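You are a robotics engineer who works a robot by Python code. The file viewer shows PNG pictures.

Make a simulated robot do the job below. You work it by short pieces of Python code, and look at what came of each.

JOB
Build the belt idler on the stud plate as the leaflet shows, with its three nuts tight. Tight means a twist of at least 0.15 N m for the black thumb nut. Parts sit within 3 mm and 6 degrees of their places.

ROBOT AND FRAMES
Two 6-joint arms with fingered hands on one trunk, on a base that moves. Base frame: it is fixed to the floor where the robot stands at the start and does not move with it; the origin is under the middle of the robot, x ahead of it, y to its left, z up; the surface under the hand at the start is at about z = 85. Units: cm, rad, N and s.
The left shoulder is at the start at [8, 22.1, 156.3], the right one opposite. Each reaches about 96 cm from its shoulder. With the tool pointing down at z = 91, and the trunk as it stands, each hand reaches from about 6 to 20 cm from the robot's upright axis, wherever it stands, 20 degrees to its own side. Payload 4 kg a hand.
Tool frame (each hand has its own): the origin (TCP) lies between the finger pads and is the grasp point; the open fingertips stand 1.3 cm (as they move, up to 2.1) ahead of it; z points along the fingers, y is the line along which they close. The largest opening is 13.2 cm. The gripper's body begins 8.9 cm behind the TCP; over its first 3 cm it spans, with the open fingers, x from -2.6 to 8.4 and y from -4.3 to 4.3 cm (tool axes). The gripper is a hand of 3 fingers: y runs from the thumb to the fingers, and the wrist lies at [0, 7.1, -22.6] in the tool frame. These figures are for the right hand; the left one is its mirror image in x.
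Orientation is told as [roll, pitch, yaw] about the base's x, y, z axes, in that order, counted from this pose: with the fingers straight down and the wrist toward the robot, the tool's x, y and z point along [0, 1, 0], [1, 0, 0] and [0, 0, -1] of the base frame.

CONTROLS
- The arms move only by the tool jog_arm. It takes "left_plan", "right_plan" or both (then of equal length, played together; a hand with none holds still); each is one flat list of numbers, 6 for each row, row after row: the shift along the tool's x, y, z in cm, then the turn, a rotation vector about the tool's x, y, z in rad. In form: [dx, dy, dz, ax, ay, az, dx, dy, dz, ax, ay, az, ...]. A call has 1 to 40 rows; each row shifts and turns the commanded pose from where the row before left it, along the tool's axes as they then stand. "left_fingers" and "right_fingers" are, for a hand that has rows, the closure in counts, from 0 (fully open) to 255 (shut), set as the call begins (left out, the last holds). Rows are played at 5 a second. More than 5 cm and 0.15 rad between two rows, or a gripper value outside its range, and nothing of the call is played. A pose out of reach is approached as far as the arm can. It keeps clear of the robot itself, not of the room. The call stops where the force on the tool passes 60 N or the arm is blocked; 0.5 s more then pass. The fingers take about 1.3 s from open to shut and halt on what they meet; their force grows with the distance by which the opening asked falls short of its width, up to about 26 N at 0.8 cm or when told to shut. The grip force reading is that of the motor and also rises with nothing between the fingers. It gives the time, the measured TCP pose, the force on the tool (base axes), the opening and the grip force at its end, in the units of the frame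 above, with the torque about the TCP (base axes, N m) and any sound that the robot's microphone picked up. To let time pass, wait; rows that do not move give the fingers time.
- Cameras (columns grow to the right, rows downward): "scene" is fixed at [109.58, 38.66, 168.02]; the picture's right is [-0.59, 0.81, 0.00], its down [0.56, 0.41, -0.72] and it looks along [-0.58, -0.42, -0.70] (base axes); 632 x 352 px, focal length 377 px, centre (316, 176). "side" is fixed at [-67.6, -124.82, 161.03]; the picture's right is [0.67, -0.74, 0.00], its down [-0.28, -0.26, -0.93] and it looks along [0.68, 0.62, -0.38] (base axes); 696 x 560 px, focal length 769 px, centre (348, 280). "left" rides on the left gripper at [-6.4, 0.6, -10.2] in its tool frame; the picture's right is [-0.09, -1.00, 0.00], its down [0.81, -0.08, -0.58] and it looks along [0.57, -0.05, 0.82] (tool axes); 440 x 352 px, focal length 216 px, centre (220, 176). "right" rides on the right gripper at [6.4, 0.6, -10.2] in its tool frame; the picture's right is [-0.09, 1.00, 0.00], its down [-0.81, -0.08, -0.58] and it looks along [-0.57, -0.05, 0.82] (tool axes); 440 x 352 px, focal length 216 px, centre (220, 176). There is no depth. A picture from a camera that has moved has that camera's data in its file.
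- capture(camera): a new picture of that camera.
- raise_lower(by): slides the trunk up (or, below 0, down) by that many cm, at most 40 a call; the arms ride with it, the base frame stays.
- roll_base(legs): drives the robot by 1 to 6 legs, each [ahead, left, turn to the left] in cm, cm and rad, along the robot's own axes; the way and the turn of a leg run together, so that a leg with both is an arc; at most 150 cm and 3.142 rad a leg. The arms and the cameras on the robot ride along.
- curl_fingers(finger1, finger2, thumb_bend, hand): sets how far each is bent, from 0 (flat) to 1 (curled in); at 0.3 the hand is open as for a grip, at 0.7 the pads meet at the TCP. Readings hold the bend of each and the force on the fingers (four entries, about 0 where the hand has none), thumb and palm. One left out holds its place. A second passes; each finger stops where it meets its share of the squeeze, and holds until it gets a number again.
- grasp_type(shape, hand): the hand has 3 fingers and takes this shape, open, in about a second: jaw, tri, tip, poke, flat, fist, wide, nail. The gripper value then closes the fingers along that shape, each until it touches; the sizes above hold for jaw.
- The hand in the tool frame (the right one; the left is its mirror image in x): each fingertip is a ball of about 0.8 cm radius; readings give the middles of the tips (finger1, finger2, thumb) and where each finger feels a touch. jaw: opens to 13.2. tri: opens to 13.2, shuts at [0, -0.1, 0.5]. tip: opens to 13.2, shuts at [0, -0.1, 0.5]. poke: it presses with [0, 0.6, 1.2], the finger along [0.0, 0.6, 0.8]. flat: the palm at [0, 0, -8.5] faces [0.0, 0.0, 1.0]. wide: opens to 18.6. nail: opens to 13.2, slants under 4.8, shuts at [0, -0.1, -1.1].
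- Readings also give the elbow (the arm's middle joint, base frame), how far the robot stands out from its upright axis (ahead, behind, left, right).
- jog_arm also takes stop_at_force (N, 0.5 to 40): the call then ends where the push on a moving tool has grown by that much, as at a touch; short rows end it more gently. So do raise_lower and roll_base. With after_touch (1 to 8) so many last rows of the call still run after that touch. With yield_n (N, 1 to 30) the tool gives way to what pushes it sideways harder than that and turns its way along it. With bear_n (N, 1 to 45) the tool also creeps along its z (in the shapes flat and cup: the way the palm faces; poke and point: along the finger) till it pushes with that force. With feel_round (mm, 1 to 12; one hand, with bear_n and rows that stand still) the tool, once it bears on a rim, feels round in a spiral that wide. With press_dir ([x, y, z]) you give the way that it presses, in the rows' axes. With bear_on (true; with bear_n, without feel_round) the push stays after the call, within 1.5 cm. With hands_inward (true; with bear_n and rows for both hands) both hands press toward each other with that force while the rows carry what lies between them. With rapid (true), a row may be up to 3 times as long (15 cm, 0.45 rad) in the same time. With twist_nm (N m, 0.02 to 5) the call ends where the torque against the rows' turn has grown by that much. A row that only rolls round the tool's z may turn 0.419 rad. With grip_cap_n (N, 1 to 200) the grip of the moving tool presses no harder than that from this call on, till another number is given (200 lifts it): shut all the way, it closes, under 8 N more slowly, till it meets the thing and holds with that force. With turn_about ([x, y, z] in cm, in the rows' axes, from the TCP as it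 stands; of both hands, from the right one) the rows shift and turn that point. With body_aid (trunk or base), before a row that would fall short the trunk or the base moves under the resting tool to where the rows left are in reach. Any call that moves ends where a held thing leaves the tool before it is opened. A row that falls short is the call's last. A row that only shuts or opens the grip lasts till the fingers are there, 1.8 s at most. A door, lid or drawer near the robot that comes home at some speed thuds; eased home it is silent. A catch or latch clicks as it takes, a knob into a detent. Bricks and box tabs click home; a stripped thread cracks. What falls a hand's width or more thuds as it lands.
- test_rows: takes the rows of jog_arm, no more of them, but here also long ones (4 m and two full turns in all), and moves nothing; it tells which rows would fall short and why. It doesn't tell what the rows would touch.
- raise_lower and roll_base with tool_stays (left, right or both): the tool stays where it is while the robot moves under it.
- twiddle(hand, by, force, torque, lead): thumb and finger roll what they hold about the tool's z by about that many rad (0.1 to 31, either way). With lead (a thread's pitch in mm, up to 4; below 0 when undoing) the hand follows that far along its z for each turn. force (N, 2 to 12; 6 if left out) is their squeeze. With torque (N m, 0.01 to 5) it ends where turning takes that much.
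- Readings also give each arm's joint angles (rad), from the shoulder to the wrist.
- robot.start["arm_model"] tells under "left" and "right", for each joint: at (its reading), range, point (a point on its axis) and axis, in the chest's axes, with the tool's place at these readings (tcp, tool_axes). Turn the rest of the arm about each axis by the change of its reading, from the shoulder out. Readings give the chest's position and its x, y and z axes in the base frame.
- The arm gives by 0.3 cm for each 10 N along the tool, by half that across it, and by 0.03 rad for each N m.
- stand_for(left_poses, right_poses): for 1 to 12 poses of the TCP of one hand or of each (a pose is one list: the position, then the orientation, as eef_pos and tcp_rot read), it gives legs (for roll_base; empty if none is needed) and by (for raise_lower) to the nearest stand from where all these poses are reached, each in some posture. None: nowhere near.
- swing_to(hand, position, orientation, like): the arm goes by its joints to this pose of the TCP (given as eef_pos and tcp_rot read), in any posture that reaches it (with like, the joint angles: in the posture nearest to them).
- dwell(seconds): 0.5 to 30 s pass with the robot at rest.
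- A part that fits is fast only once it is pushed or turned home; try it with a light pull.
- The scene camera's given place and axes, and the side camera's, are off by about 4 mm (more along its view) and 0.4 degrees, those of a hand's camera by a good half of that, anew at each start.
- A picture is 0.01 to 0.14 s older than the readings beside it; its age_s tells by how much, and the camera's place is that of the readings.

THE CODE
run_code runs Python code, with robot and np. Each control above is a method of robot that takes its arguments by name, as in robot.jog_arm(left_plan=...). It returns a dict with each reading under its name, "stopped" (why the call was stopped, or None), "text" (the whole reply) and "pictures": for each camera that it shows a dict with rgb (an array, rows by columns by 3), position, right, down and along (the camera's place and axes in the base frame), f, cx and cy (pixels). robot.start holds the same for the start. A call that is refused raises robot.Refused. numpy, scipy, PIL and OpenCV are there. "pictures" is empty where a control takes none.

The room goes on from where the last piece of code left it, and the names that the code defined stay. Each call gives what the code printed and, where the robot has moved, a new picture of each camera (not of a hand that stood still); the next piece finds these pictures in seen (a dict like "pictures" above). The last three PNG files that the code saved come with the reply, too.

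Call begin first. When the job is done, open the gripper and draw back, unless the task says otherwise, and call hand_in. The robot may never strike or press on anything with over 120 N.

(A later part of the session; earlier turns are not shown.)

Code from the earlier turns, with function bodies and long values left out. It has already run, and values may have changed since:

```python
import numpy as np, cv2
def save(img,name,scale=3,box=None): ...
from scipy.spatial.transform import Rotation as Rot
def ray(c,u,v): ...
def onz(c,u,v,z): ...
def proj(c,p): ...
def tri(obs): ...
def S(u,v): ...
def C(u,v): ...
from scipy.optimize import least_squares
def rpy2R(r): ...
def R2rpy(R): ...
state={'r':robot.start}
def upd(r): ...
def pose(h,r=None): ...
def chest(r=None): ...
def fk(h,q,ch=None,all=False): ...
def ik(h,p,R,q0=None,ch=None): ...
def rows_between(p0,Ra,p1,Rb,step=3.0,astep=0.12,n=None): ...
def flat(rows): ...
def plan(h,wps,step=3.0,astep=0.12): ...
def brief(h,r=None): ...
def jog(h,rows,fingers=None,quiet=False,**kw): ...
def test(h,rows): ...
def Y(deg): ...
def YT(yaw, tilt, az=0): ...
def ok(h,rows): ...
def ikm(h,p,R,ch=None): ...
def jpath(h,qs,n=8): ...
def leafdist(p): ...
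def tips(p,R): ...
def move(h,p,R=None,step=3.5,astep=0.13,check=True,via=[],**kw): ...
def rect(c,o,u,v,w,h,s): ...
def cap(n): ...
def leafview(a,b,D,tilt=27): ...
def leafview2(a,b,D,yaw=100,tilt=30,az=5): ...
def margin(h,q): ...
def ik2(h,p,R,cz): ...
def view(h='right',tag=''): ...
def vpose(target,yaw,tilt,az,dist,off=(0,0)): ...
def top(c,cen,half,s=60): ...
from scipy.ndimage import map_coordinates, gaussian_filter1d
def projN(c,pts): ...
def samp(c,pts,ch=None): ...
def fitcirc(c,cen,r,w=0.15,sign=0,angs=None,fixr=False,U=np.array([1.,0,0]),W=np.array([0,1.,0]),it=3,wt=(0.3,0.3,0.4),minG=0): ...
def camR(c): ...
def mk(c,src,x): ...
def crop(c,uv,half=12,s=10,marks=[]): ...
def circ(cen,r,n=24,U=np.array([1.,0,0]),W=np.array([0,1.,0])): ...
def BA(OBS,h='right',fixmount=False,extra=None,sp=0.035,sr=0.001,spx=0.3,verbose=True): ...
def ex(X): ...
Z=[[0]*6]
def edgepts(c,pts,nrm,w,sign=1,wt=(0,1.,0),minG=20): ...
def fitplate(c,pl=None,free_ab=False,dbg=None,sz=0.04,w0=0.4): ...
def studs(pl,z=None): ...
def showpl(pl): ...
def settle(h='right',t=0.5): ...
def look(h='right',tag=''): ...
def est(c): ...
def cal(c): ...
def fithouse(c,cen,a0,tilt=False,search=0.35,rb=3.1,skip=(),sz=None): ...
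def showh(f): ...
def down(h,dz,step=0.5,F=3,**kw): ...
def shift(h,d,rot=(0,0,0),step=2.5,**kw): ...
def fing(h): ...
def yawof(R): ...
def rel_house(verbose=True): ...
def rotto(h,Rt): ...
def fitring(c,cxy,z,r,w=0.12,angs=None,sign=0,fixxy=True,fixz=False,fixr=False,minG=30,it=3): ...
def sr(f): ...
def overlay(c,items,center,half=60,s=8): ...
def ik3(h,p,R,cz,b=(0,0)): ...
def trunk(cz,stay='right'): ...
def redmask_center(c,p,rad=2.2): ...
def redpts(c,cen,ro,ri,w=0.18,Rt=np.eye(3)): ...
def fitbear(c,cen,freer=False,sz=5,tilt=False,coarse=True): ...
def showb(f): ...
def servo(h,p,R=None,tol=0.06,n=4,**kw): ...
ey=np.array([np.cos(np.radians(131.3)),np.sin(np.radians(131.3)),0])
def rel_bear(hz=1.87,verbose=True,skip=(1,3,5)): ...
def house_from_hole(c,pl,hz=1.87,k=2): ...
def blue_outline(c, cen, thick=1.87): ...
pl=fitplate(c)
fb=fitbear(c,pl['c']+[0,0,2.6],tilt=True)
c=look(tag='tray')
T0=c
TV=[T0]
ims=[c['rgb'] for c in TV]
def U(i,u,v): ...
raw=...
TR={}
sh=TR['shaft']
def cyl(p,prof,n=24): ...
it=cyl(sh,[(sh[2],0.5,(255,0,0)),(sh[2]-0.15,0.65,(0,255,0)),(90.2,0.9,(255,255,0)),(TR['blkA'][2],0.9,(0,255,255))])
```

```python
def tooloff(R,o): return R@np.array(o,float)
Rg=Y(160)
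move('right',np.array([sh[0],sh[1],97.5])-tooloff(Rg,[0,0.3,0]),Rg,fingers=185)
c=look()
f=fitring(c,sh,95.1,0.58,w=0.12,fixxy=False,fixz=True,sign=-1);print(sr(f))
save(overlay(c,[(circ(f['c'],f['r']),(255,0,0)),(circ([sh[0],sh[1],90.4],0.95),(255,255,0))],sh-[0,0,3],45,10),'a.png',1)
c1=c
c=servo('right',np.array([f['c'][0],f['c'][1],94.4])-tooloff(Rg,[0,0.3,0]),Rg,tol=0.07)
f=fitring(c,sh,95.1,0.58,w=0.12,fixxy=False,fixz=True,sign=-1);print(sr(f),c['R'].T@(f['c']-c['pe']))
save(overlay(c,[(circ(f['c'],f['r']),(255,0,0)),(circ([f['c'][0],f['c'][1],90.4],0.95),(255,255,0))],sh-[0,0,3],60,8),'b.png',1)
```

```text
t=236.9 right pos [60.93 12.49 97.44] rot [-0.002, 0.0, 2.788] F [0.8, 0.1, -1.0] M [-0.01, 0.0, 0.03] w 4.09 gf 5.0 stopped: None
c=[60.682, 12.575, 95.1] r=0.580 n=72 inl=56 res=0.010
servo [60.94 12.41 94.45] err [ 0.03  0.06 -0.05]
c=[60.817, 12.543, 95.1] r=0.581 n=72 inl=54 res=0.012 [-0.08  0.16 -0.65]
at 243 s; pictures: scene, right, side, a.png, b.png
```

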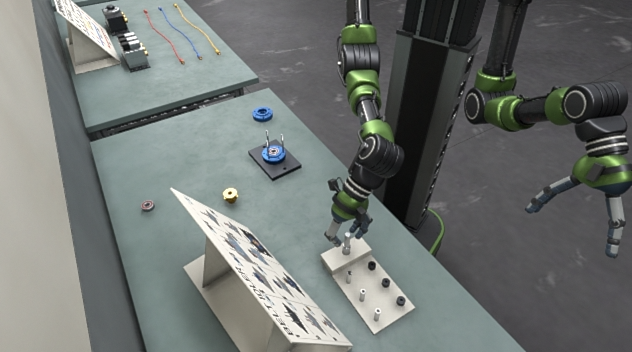

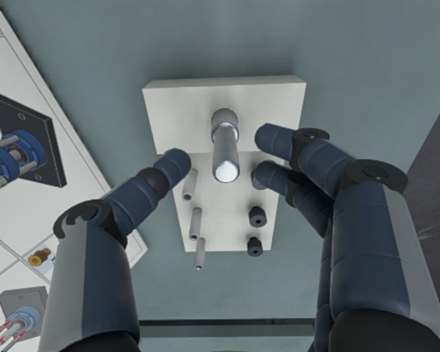

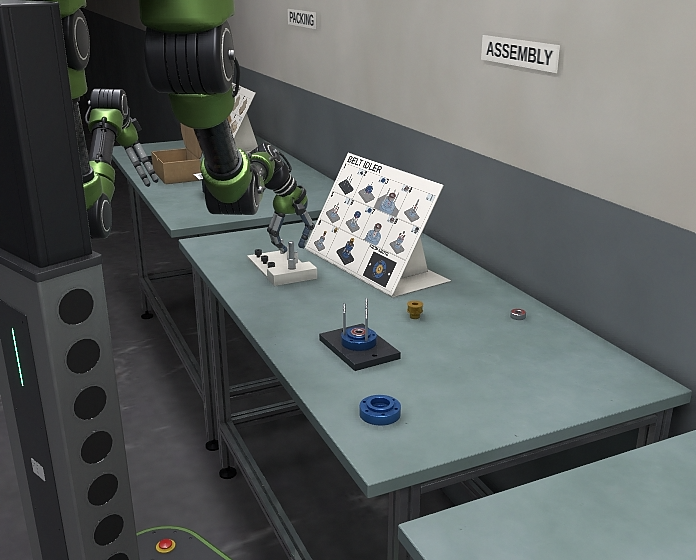

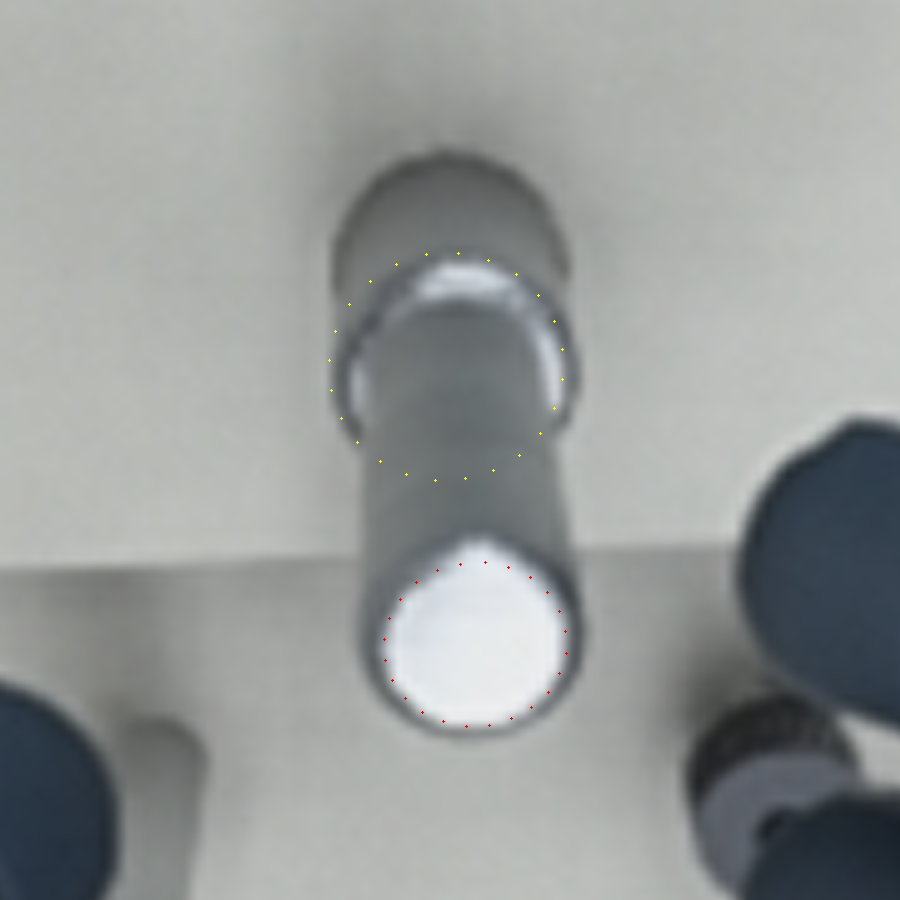

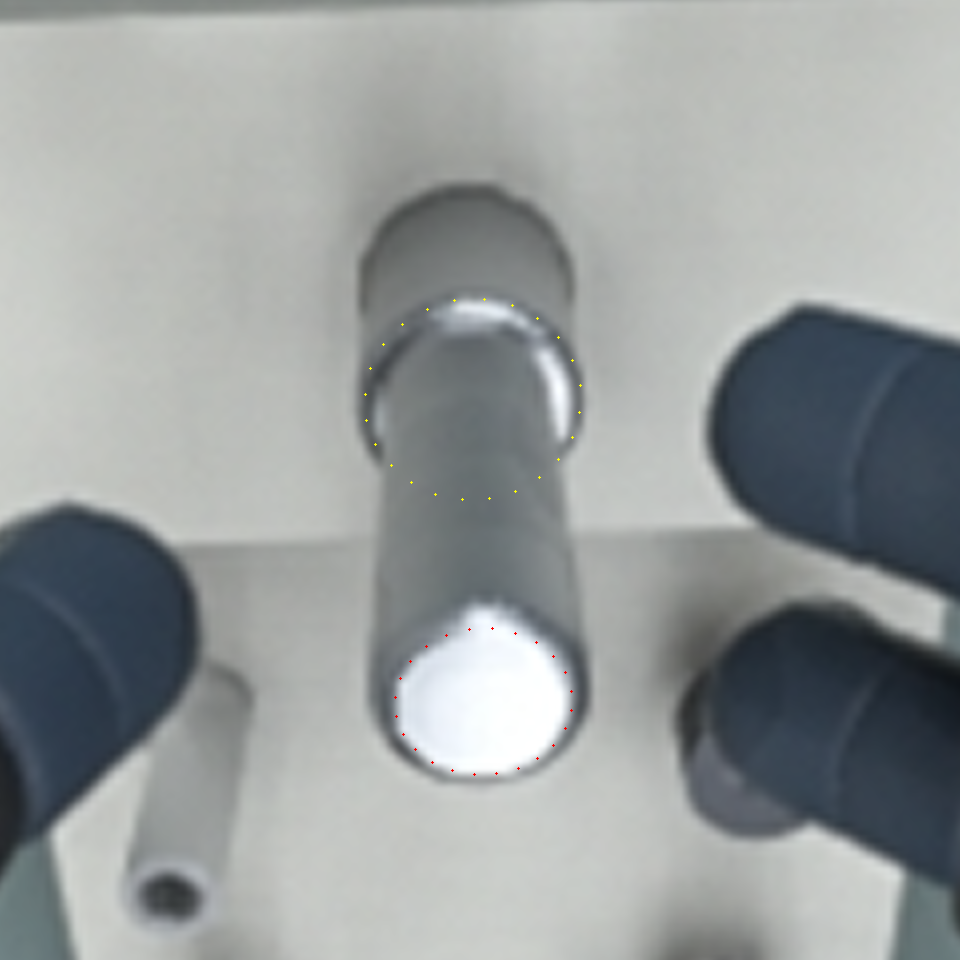

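```python
def tshift(h,d,**kw):
    return shift(h,pose(h)[1]@np.array(d,float),**kw)
def toolF(h='right'):
    r=state['r'];R=pose(h)[1];print('  F tool',(R.T@np.array(r[h+'_wrist_force'])).round(1),'M tool',(R.T@np.array(r[h+'_moment'])).round(2))
tshift('right',[-0.06,-0.15,0])
c=look();f=fitring(c,sh,95.1,0.58,w=0.12,fixxy=False,fixz=True,sign=-1);print(sr(f),c['R'].T@(f['c']-c['pe']));cs0=c
jog('right',Z*6,fingers=255,grip_cap_n=10);fing('right')
c=look();toolF();f=fitring(c,f['c'],95.1,0.58,w=0.15,fixxy=False,fixz=True,sign=-1);print(sr(f),c['R'].T@(f['c']-c['pe']));cs1=c
save(np.hstack([crop(x,(225,150),55,8) for x in (cs0,cs1)]),'a.png',1)
```

```text
t=243.3 right pos [61.04 12.44 94.4 ] rot [0.002, 0.002, 2.794] F [0.2, 0.0, -0.8] M [-0.01, 0.0, 0.01] w 3.6 gf 0.2 stopped: None
c=[60.721, 12.511, 95.1] r=0.578 n=72 inl=57 res=0.013 [-0.03  0.31 -0.7 ]
t=247.1 right pos [61.01 12.41 94.38] rot [0.002, 0.002, 2.794] F [0.5, -0.7, -0.6] M [0.05, -0.03, -0.02] w 0.5 gf 10.5 stopped: None
  tips [[1.21, 1.21, 0.43], [-1.25, 1.18, 0.45], [0.02, -0.75, 0.48]] ff [5.3, 4.0, 0.0, 0.0, 8.8, 0.0] touch [[0.72, 0.86, 0.5], [-0.55, 0.85, 0.51], [0.09, -0.11, 0.44]]
  F tool [ 0.1  0.1 -0.2] M tool [-0.   -0.01  0.01]
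c=[60.615, 12.582, 95.1] r=0.701 n=65 inl=31 res=0.028 [-0.09  0.46 -0.67]
at 248 s; pictures: scene, right, side, a.png
```

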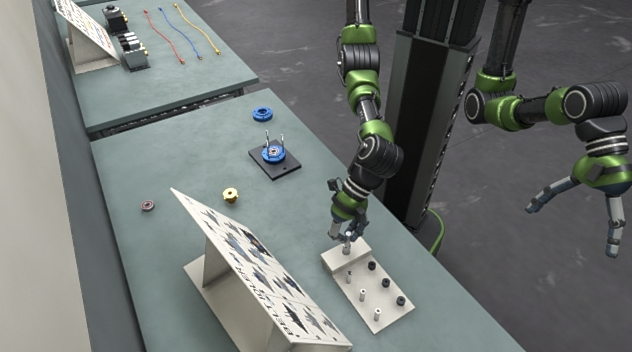

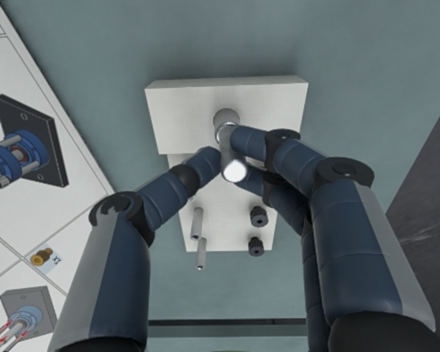

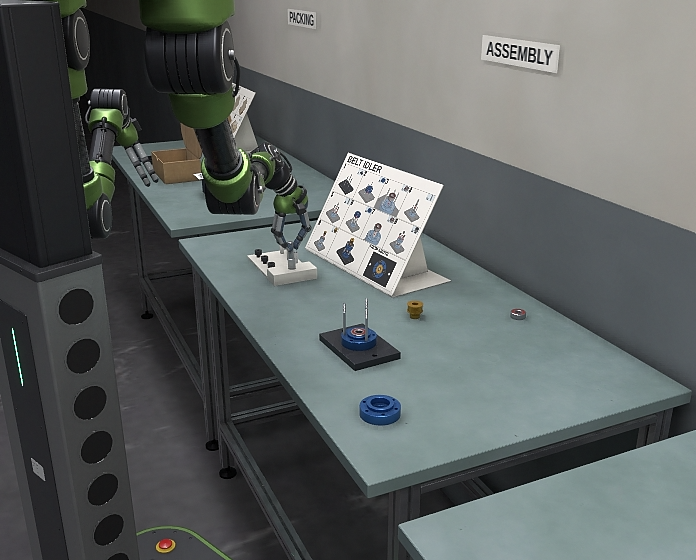

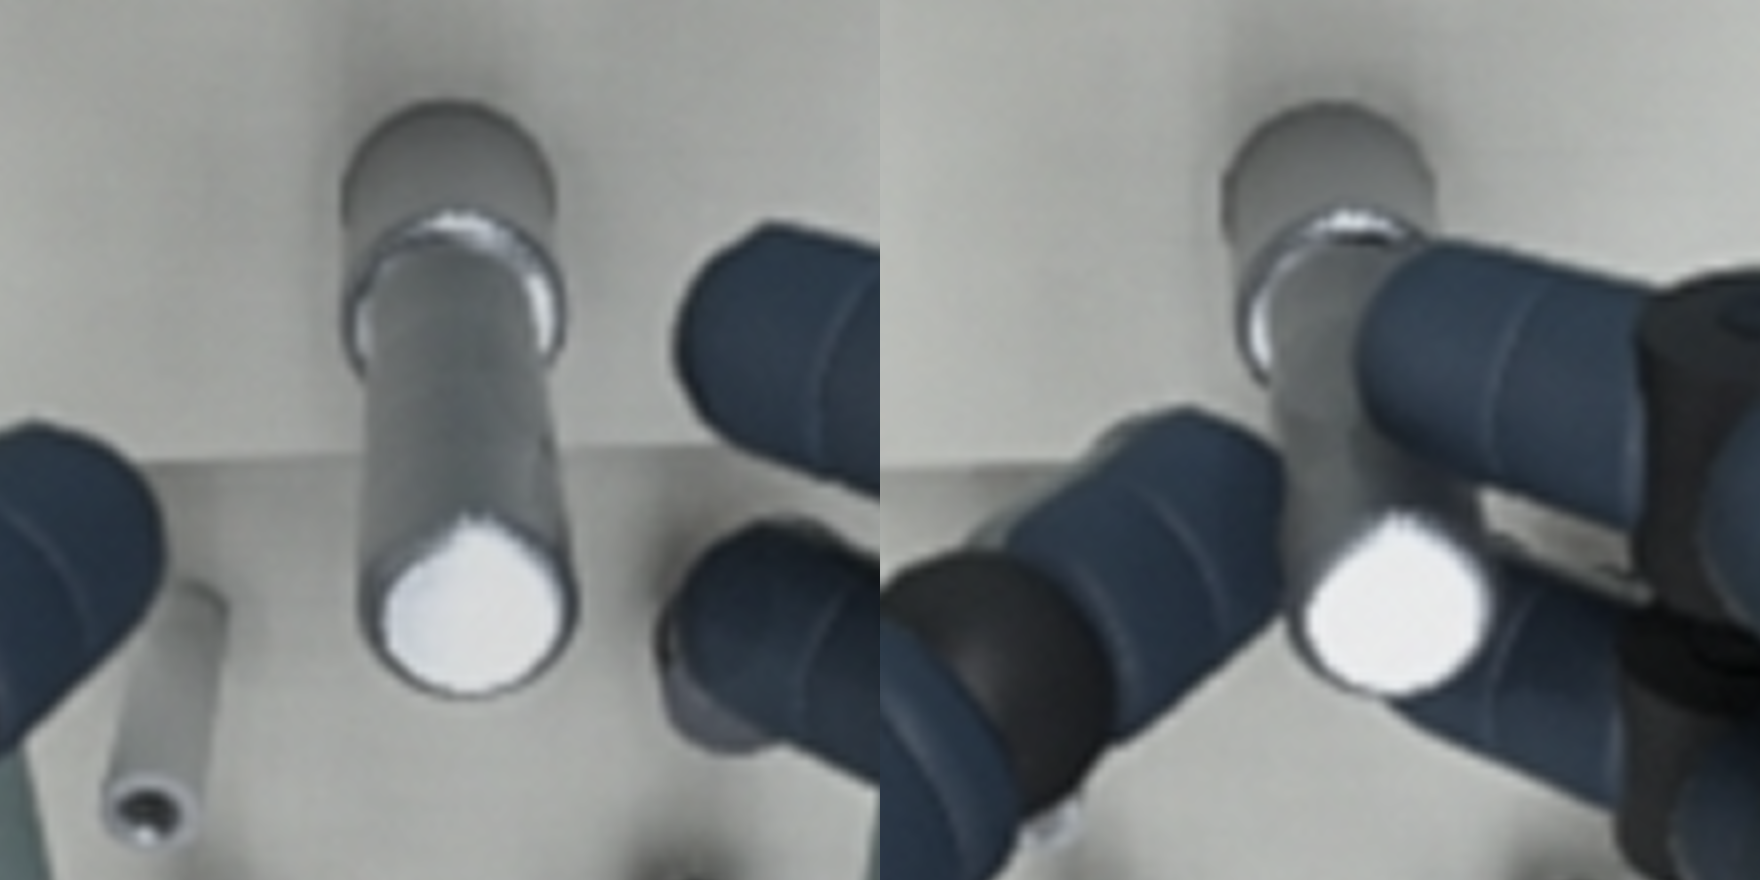

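```python
jog('right',Z*4,fingers=205)
c=look();f=fitring(c,sh,95.1,0.58,w=0.12,fixxy=False,fixz=True,sign=-1);print(sr(f),c['R'].T@(f['c']-c['pe']))
tshift('right',[-0.02,-0.28,0])
c=look();f=fitring(c,sh,95.1,0.58,w=0.12,fixxy=False,fixz=True,sign=-1);print(sr(f),c['R'].T@(f['c']-c['pe']));cs0=c
jog('right',Z*6,fingers=255,grip_cap_n=10);fing('right')
c=look();toolF();f=fitring(c,f['c'],95.1,0.58,w=0.12,fixxy=False,fixz=True,sign=-1,fixr=True);print(sr(f),c['R'].T@(f['c']-c['pe']));cs1=c
save(np.hstack([crop(x,(225,150),55,8) for x in (cs0,cs1)]),'a.png',1)
```

```text
t=249.4 right pos [61.04 12.3  94.61] rot [0.002, 0.002, 2.794] F [-0.5, 0.4, -0.7] M [-0.01, -0.01, 0.0] w 2.54 gf 0.0 stopped: None
c=[60.748, 12.496, 95.1] r=0.581 n=72 inl=48 res=0.010 [-0.09  0.32 -0.55]
t=250.6 right pos [61.3  12.21 94.59] rot [0.002, 0.002, 2.794] F [0.1, -0.3, -1.0] M [0.02, -0.02, 0.02] w 2.54 gf 0.1 stopped: None
c=[60.789, 12.583, 95.1] r=0.592 n=72 inl=51 res=0.009 [-0.12  0.6  -0.45]
t=253.1 right pos [61.32 12.19 94.54] rot [0.002, 0.002, 2.794] F [-0.6, 0.5, 0.6] M [0.01, 0.01, -0.02] w 0.53 gf 9.4 stopped: None
  tips [[1.27, 1.09, 0.52], [-1.23, 0.99, 0.58], [-0.03, -1.04, 0.43]] ff [5.0, 4.6, 0.1, 0.0, 8.6, 0.0] touch [[0.69, 0.71, 0.55], [-0.59, 0.72, 0.41], [-0.07, -0.34, 0.33]]
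  F tool [0.5 0.3 0.4] M tool [-0.02 -0.02  0.03]
c=[60.996, 12.467, 95.1] r=0.580 n=72 inl=54 res=0.009 [-0.1   0.39 -0.6 ]
at 254 s; pictures: scene, side, a.png
```

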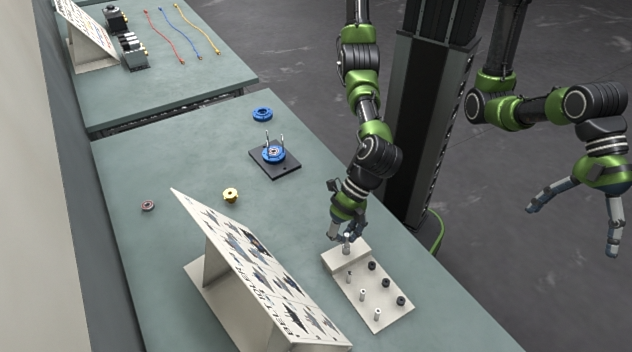

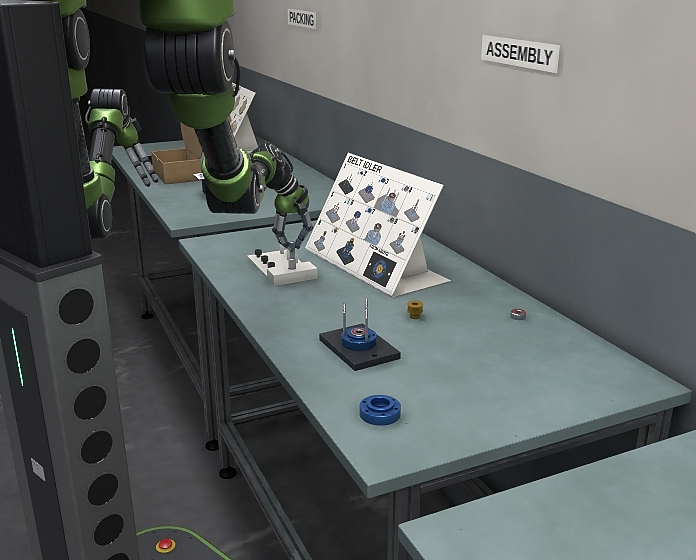

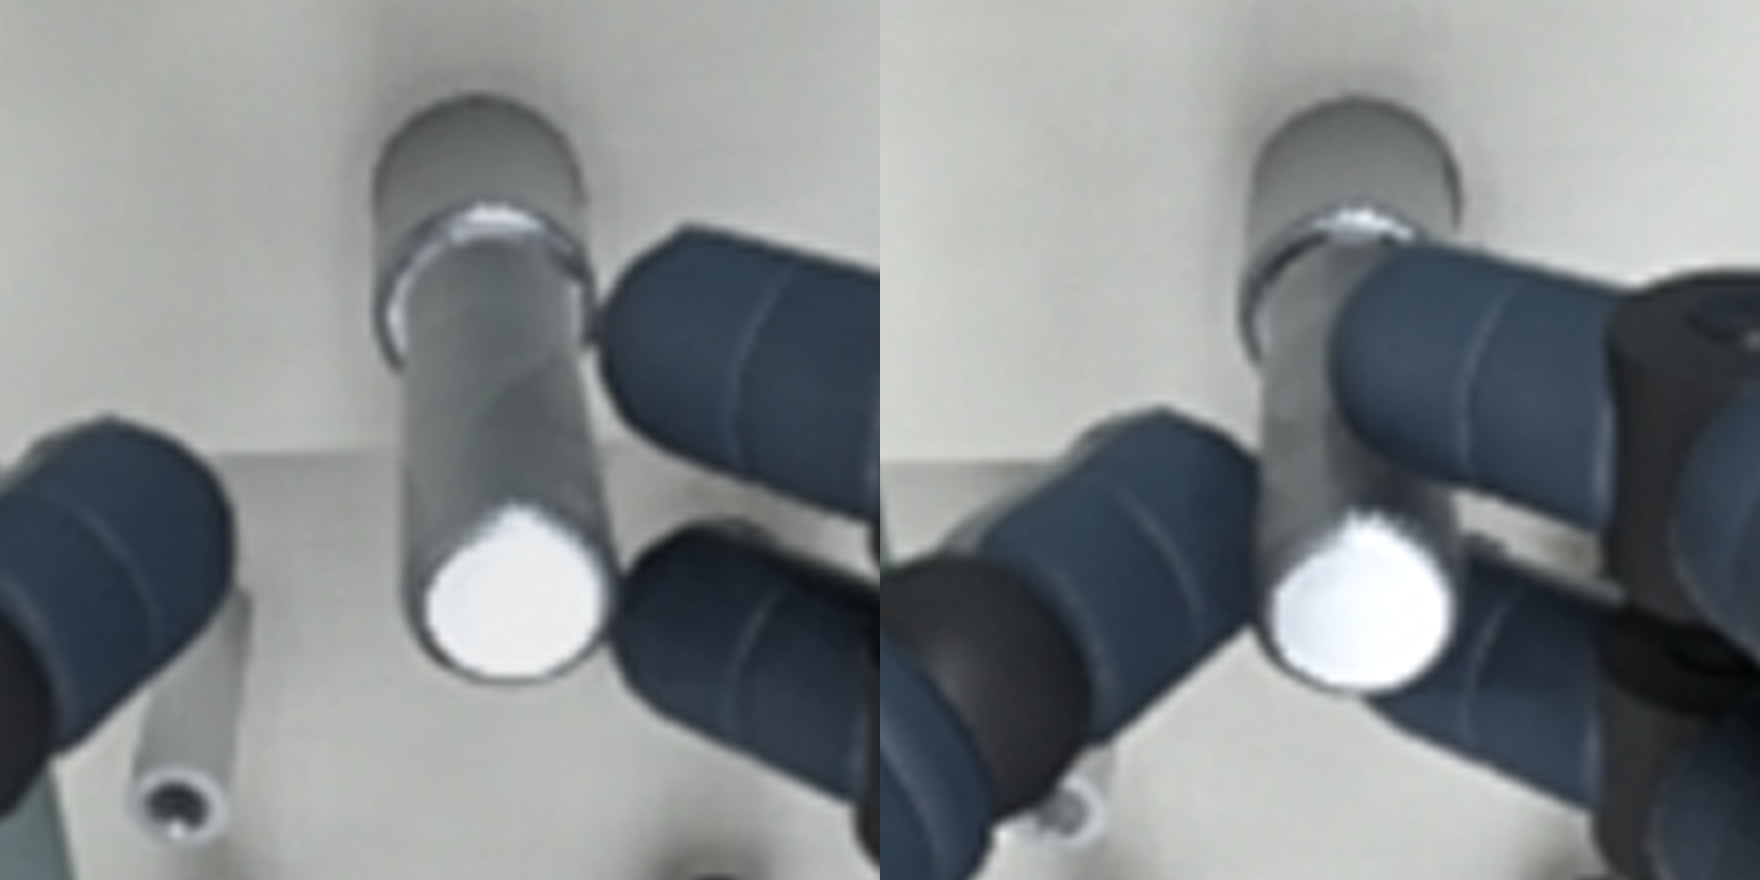

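```python
tshift('right',[0,0.1,0])
r=shift('right',[0,0,4.5],step=0.3,stop_at_force=5);fing('right')
c=look();toolF();cs2=c
move('right',[56,3,100],Y(150),via=[(c['pe']+[0,0,1.5],None)],step=1.5)
c=look();cs3=c
save(np.hstack([crop(x,(225,135),60,7) for x in (cs2,cs3)]),'a.png',1)
sdv=cap('side');save(crop(sdv,projN(sdv,c['pe']-[0,0,4]),40,10),'b.png',1)
```

```text
t=254.2 right pos [61.14 12.33 94.68] rot [0.002, 0.002, 2.794] F [-0.2, -0.6, 0.3] M [0.02, 0.05, 0.01] w 0.53 gf 9.9 stopped: None
t=257.7 right pos [61.21 12.34 99.16] rot [0.002, 0.004, 2.794] F [0.0, 0.5, -2.2] M [0.0, 0.0, -0.02] w 0.53 gf 9.8 stopped: None
  tips [[1.27, 1.09, 0.52], [-1.23, 0.99, 0.58], [-0.03, -1.04, 0.43]] ff [5.2, 4.7, 0.0, 0.0, 8.7, 0.0] touch [[0.73, 0.69, 0.56], [-0.65, 0.65, 0.49], [0.03, -0.23, 0.36]]
  F tool [-0.8  0.3  1.9] M tool [0.02 0.02 0.02]
t=260.6 right pos [ 56.08   2.96 100.03] rot [0.002, 0.004, 2.617] F [0.2, 0.2, -2.3] M [-0.01, -0.01, -0.01] w 0.52 gf 10.3 stopped: None
at 261 s; pictures: scene, right, side, a.png, b.png
```

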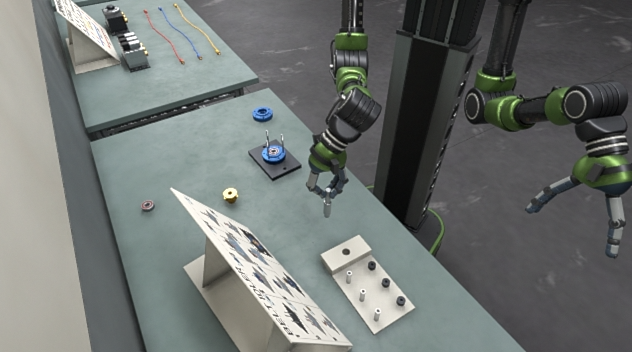

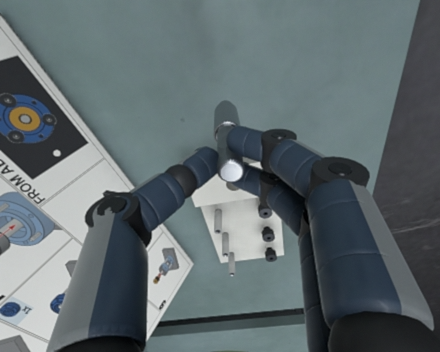

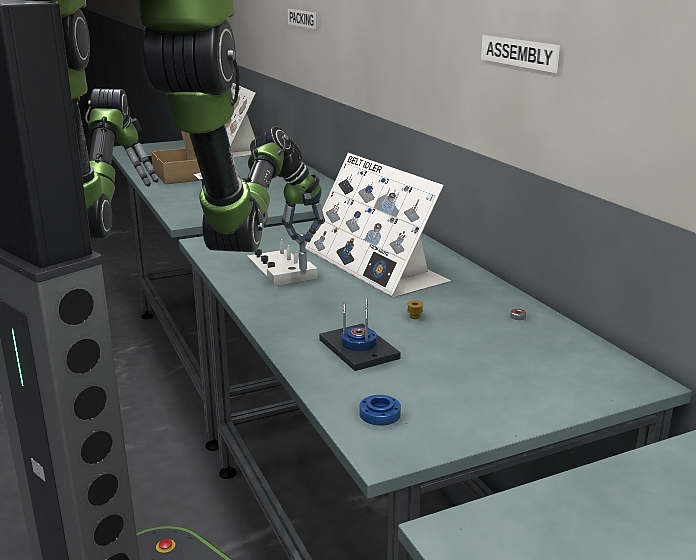

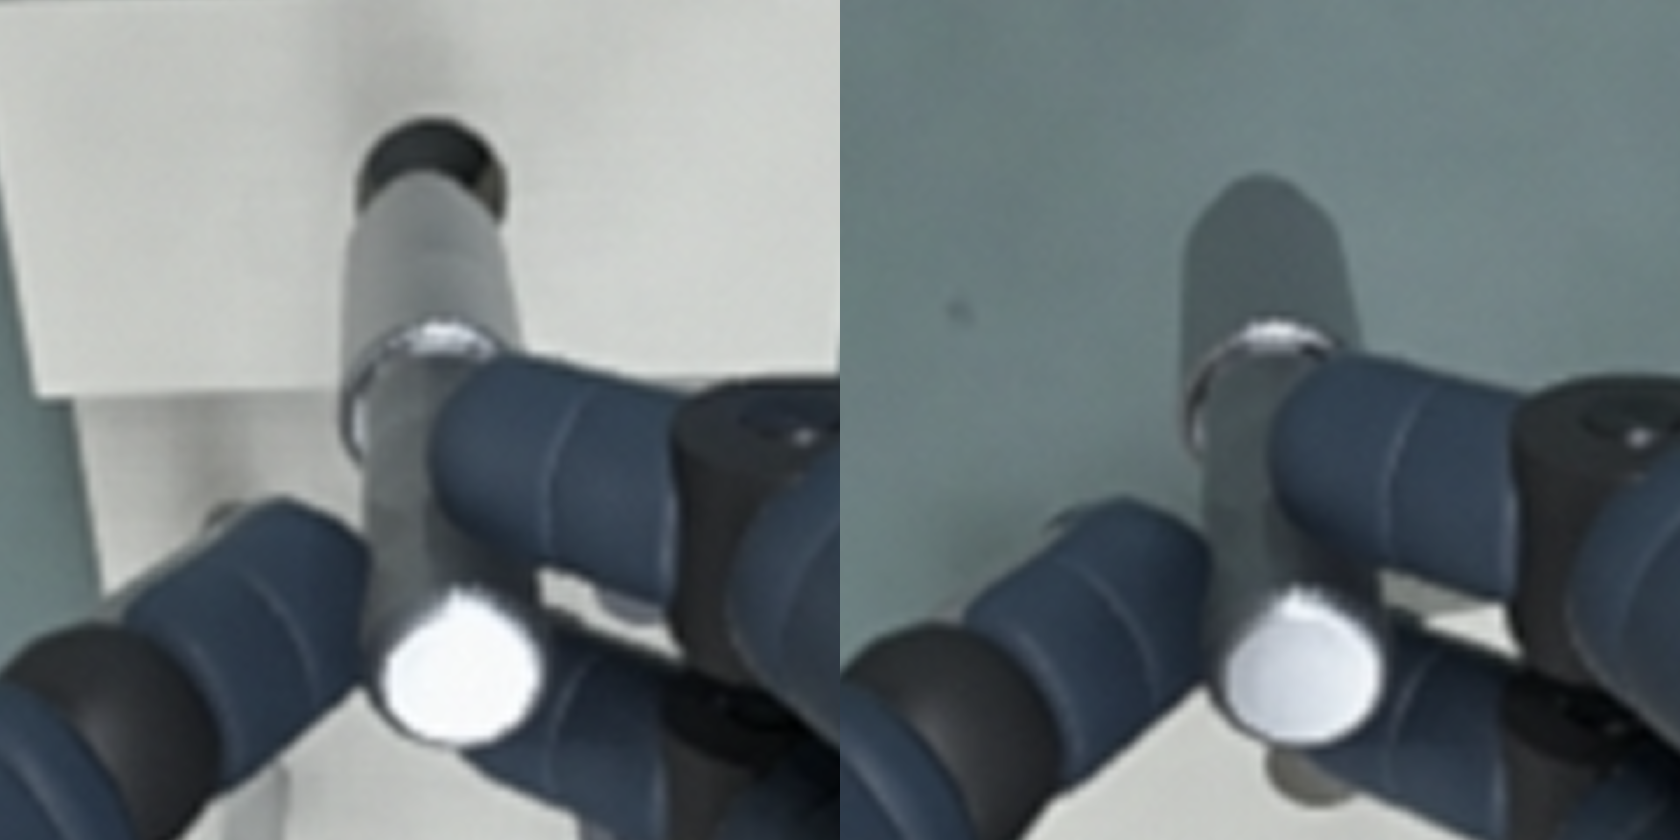

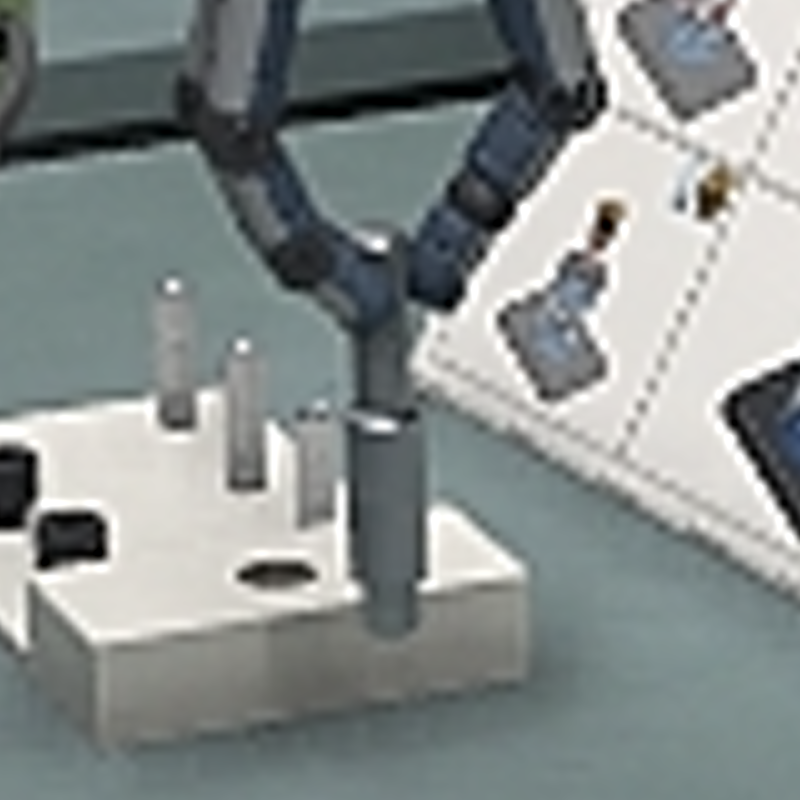

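```python
from scipy.spatial import ConvexHull
def axis_circles(top,tilt,prof,n=48):
    Rt=Rot.from_rotvec([tilt[0],tilt[1],0]).as_matrix()
    return np.vstack([circ(top+Rt[:,2]*dz,r,n,Rt[:,0],Rt[:,1]) for dz,r in prof])
def hull(c,top,tilt,prof):
    uv=projN(c,axis_circles(top,tilt,prof));return ConvexHull(uv)
def hull_samples(H,step=1.0):
    Pp=H.points[H.vertices];Pp=np.vstack([Pp,Pp[:1]]);seg=np.diff(Pp,axis=0);L=np.r_[0,np.cumsum(np.linalg.norm(seg,axis=1))]
    s_=np.arange(0,L[-1],step);i=np.searchsorted(L,s_,side='right')-1;t=seg[i]/np.linalg.norm(seg[i],axis=1)[:,None]
    return Pp[i]+t*(s_-L[i])[:,None],np.stack([t[:,1],-t[:,0]],1)
def imedges(c,pts,nrm,w=3,sign=1,minG=4):
    ts=np.linspace(-w,w,41);uv=pts[:,None]+ts[None,:,None]*nrm[:,None];im=c['rgb'].astype(float)
    I=np.stack([map_coordinates(im[...,k],[uv[...,1],uv[...,0]],order=3,mode='nearest') for k in range(3)],-1)
    G=gaussian_filter1d(I,0.4/(ts[1]-ts[0]),axis=1,order=1,mode='nearest')/(ts[1]-ts[0])
    g=np.linalg.norm(G,axis=-1)/1.73 if sign==0 else sign*G.mean(-1)
    j=g[:,2:-2].argmax(1)+2;ii=np.arange(len(pts));gm=g[ii,j];a,cc=g[ii,j-1],g[ii,j+1];den=a-2*gm+cc
    t=ts[j]+np.clip(np.where(den<0,0.5*(a-cc)/np.where(den<0,den,1),0),-1,1)*(ts[1]-ts[0])
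    return pts+t[:,None]*nrm,(j>2)&(j<38)&(gm>minG)
def fitsil(c,top,tilt,prof,keep,sign=1,stop=0.02,sz=1e-3,st=0.1,w=(4,2.5,2),minG=4):
    top0=np.array(top,float);x=np.r_[top,tilt,0.]
    for ww in w:
        pr=lambda x:[(dz,r+x[5]) for dz,r in prof]
        pts,nr=hull_samples(hull(c,x[:3],x[3:5],pr(x)));k=keep(pts);q,m=imedges(c,pts[k],nr[k],ww,sign,minG);q=q[m]
        def f(x):
            E=hull(c,x[:3],x[3:5],pr(x)).equations
            return np.r_[(q@E[:,:2].T+E[:,2]).max(1)/0.3,(x[:2]-top0[:2])/stop,(x[2]-top0[2])/sz,(x[3:5]-tilt)/st,x[5]/0.03]
        s=least_squares(f,x,loss='soft_l1',x_scale=[.1,.1,.1,.01,.01,.02],diff_step=None);x=s.x
    return dict(top=x[:3],tilt=x[3:5],dr=x[5],q=q,res=float(np.median(abs(s.fun[:len(q)]))*0.3),ax=Rot.from_rotvec([x[3],x[4],0]).as_matrix()[:,2])
SHP=[(-4.85,0.95),(-8.75,0.95),(-8.85,0.88),(-10.0,0.68),(-10.1,0.58)]
ims=[]
for c in(cs2,cs3):
    t0=c['pe']+c['R']@[0,0.45,-0.55]
    f=fitring(c,t0,t0[2],0.58,w=0.15,fixxy=False,fixz=True,sign=-1,fixr=True);print(sr(f),c['R'].T@(f['c']-c['pe']))
    g=fitsil(c,f['c'],[0,0],SHP,lambda p:p[:,1]<124)
    tip=g['top']-10.1*g['ax'];print('tilt',np.degrees(g['tilt']),'dr',g['dr'],'res',g['res'],len(g['q']),'top',c['R'].T@(g['top']-c['pe']),'tip',c['R'].T@(tip-c['pe']))
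    ims.append(crop(c,(225,135),50,8,[(g['q'],(255,0,0)),(hull_samples(hull(c,g['top'],g['tilt'],SHP))[0],(0,255,0))]))
save(np.hstack(ims),'a.png',1)
```

```text
c=[60.863, 12.625, 99.696] r=0.580 n=72 inl=51 res=0.014 [-0.14  0.41 -0.55]
tilt [-0.5  -0.67] dr 0.06360678187857106 res 0.1668436982919701 44 top [-0.14  0.41 -0.55] tip [-0.12  0.29  9.55]
c=[55.844, 3.25, 100.566] r=0.580 n=72 inl=52 res=0.012 [-0.14  0.42 -0.55]
tilt [-1.7  -0.15] dr 0.03685390125827167 res 0.06665128170777734 60 top [-0.14  0.41 -0.55] tip [0.08 0.28 9.55]
at 261 s; pictures: a.png
```

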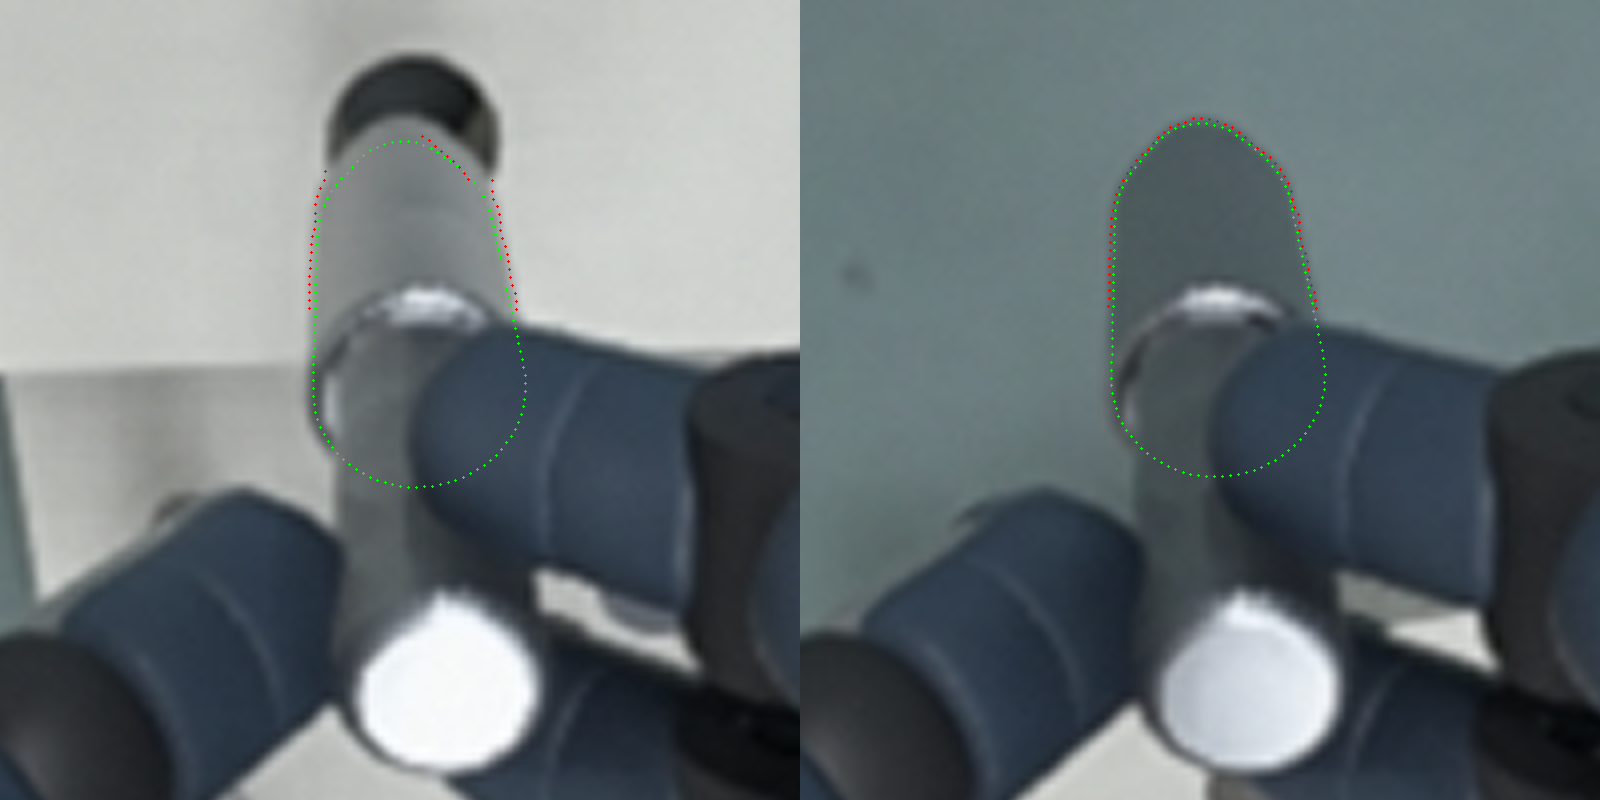

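```python
tipT=np.array([0.09,0.28,9.58])
trunk(155.5)
Rg=Y(135)
tgt=np.array([42.6,-27.13,0])-(Rg@tipT)*[1,1,0]
move('right',tgt+[0,0,107],Rg,via=[([52,-8,107],Y(140))],step=2)
move('right',tgt+[0,0,100.2],Rg,step=1.2,stop_at_force=4)
def rel_shaft():
    c=look();pl=fitplate(c);tip=c['pe']+c['R']@tipT
    d=pl['c']-tip;print(showpl(pl),'need',d[:2].round(3),'tip above plate',-d[2].round(2));return c,d,pl
c,d,pl=rel_shaft()
t0=c['pe']+c['R']@[-0.14,0.41,-0.55]
Hs=hull_samples(hull(c,t0,Rot.align_vectors([t0-c['pe']-c['R']@tipT],[[0,0,1]])[0].as_rotvec()[:2],SHP))[0]
save(crop(c,(225,125),55,9,[(Hs,(0,255,0)),(projN(c,circ(pl['c']+[0,0,2.5],1.5,48)),(255,255,0))]),'a.png',1)
```

```text
chest [0.37, 0.12, 155.04] elbow [21.41, -12.62, 120.82] stopped None
t=267.8 right pos [ 42.89 -27.25 106.97] rot [0.0, 0.004, 2.362] F [0.3, 0.7, -1.8] M [0.01, 0.0, -0.02] w 0.52 gf 10.5 stopped: None
t=271.0 right pos [ 42.84 -27.16 100.08] rot [0.0, -0.004, 2.356] F [-0.6, -0.2, -1.5] M [-0.02, -0.02, 0.0] w 0.52 gf 10.3 stopped: None
c=[42.648, -27.087, 86.617] th=71.33 a=7.945 b=5.460 n=[3, 35, 58, 57] res=0.008 need [ 0.12 -0.03] tip above plate 3.96
at 272 s; pictures: scene, right, left, side, a.png
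```

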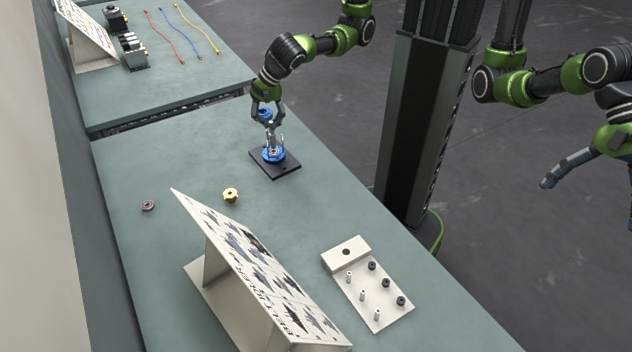

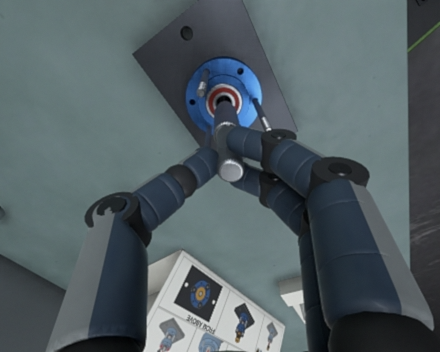

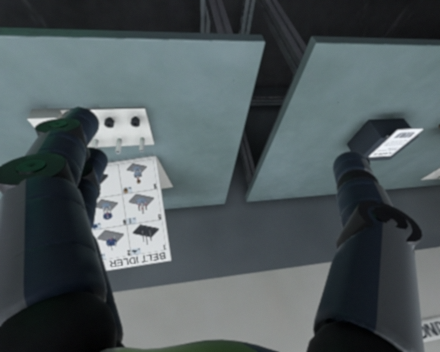

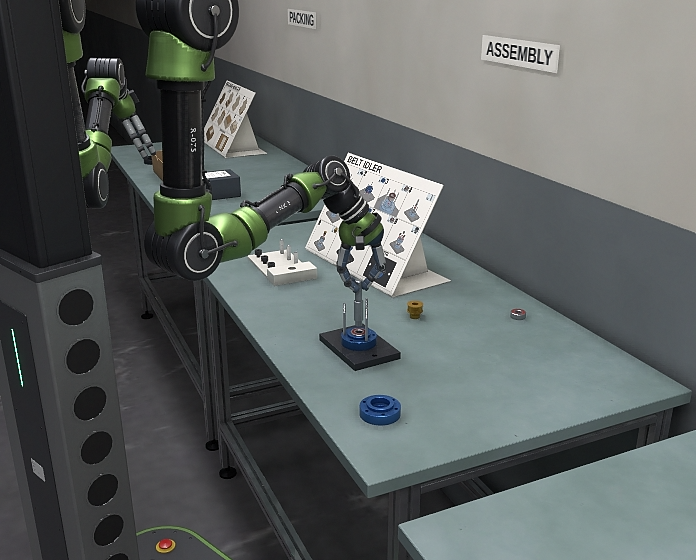

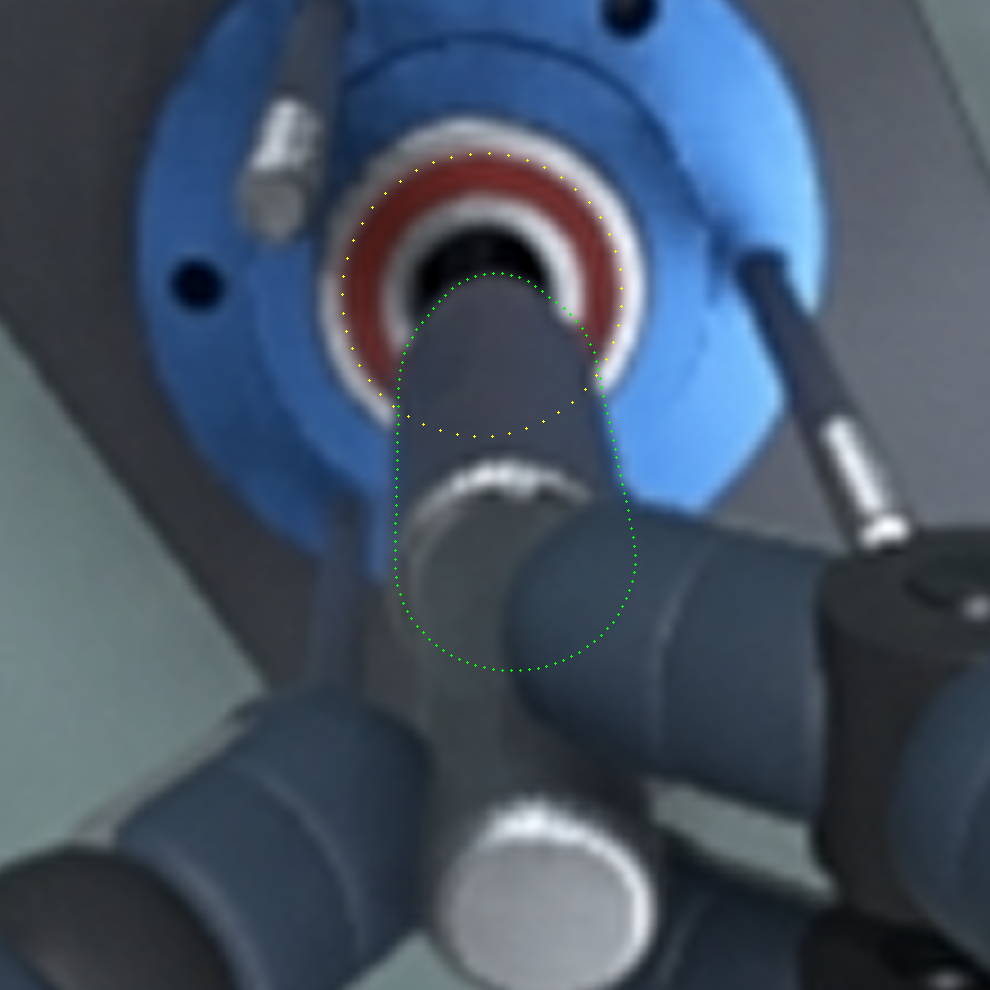

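```python
shift('right',d*[1,1,0]+[0,0,-1.1],step=0.2,stop_at_force=3)
c,d,pl=rel_shaft()
for i in range(4):
    if np.linalg.norm(d[:2])<0.04: break
    shift('right',d*[0.75,0.75,0],step=0.1,quiet=True);c,d,pl=rel_shaft()
cA=c
r=down('right',2.2,0.08,3);fing('right')
c,d,pl=rel_shaft();toolF()
save(np.hstack([crop(x,(225,125),55,8) for x in (cA,c)]),'a.png',1)
```

```text
t=273.1 right pos [ 43.02 -27.5   98.99] rot [0.0, -0.004, 2.356] F [-0.5, -0.6, -1.6] M [0.0, -0.02, 0.01] w 0.52 gf 10.2 stopped: None
c=[42.636, -27.158, 86.505] th=71.36 a=7.945 b=5.460 n=[7, 34, 59, 55] res=0.007 need [-0.04  0.1 ] tip above plate 2.94
c=[42.627, -27.13, 86.548] th=71.35 a=7.945 b=5.460 n=[9, 34, 61, 55] res=0.006 need [-0.01  0.03] tip above plate 2.93
t=280.0 right pos [ 42.83 -27.31  97.38] rot [0.001, -0.006, 2.359] F [-0.5, -1.0, -0.2] M [0.01, -0.02, -0.02] w 0.43 gf 10.4 stopped: stopped in row 25 (right hand): the force on the tool changed by as much as was asked; the commanded pose now lies on the row's line, as far along as the tool got
  tips [[1.11, 0.95, 0.52], [-1.23, 0.99, 0.58], [-0.06, -0.97, 0.38]] ff [6.4, 5.5, 0.1, 0.1, 9.1, 0.1] touch [[0.66, 0.64, 0.47], [-0.69, 0.63, 0.46], [0.07, -0.4, 0.34]]
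c=[42.508, -27.149, 86.553] th=71.35 a=7.945 b=5.460 n=[7, 33, 52, 56] res=0.005 need [ 0.   -0.01] tip above plate 1.29
  F tool [0.2 0.2 0.9] M tool [0.01 0.04 0.02]
at 280 s; pictures: scene, right, side, a.png
```

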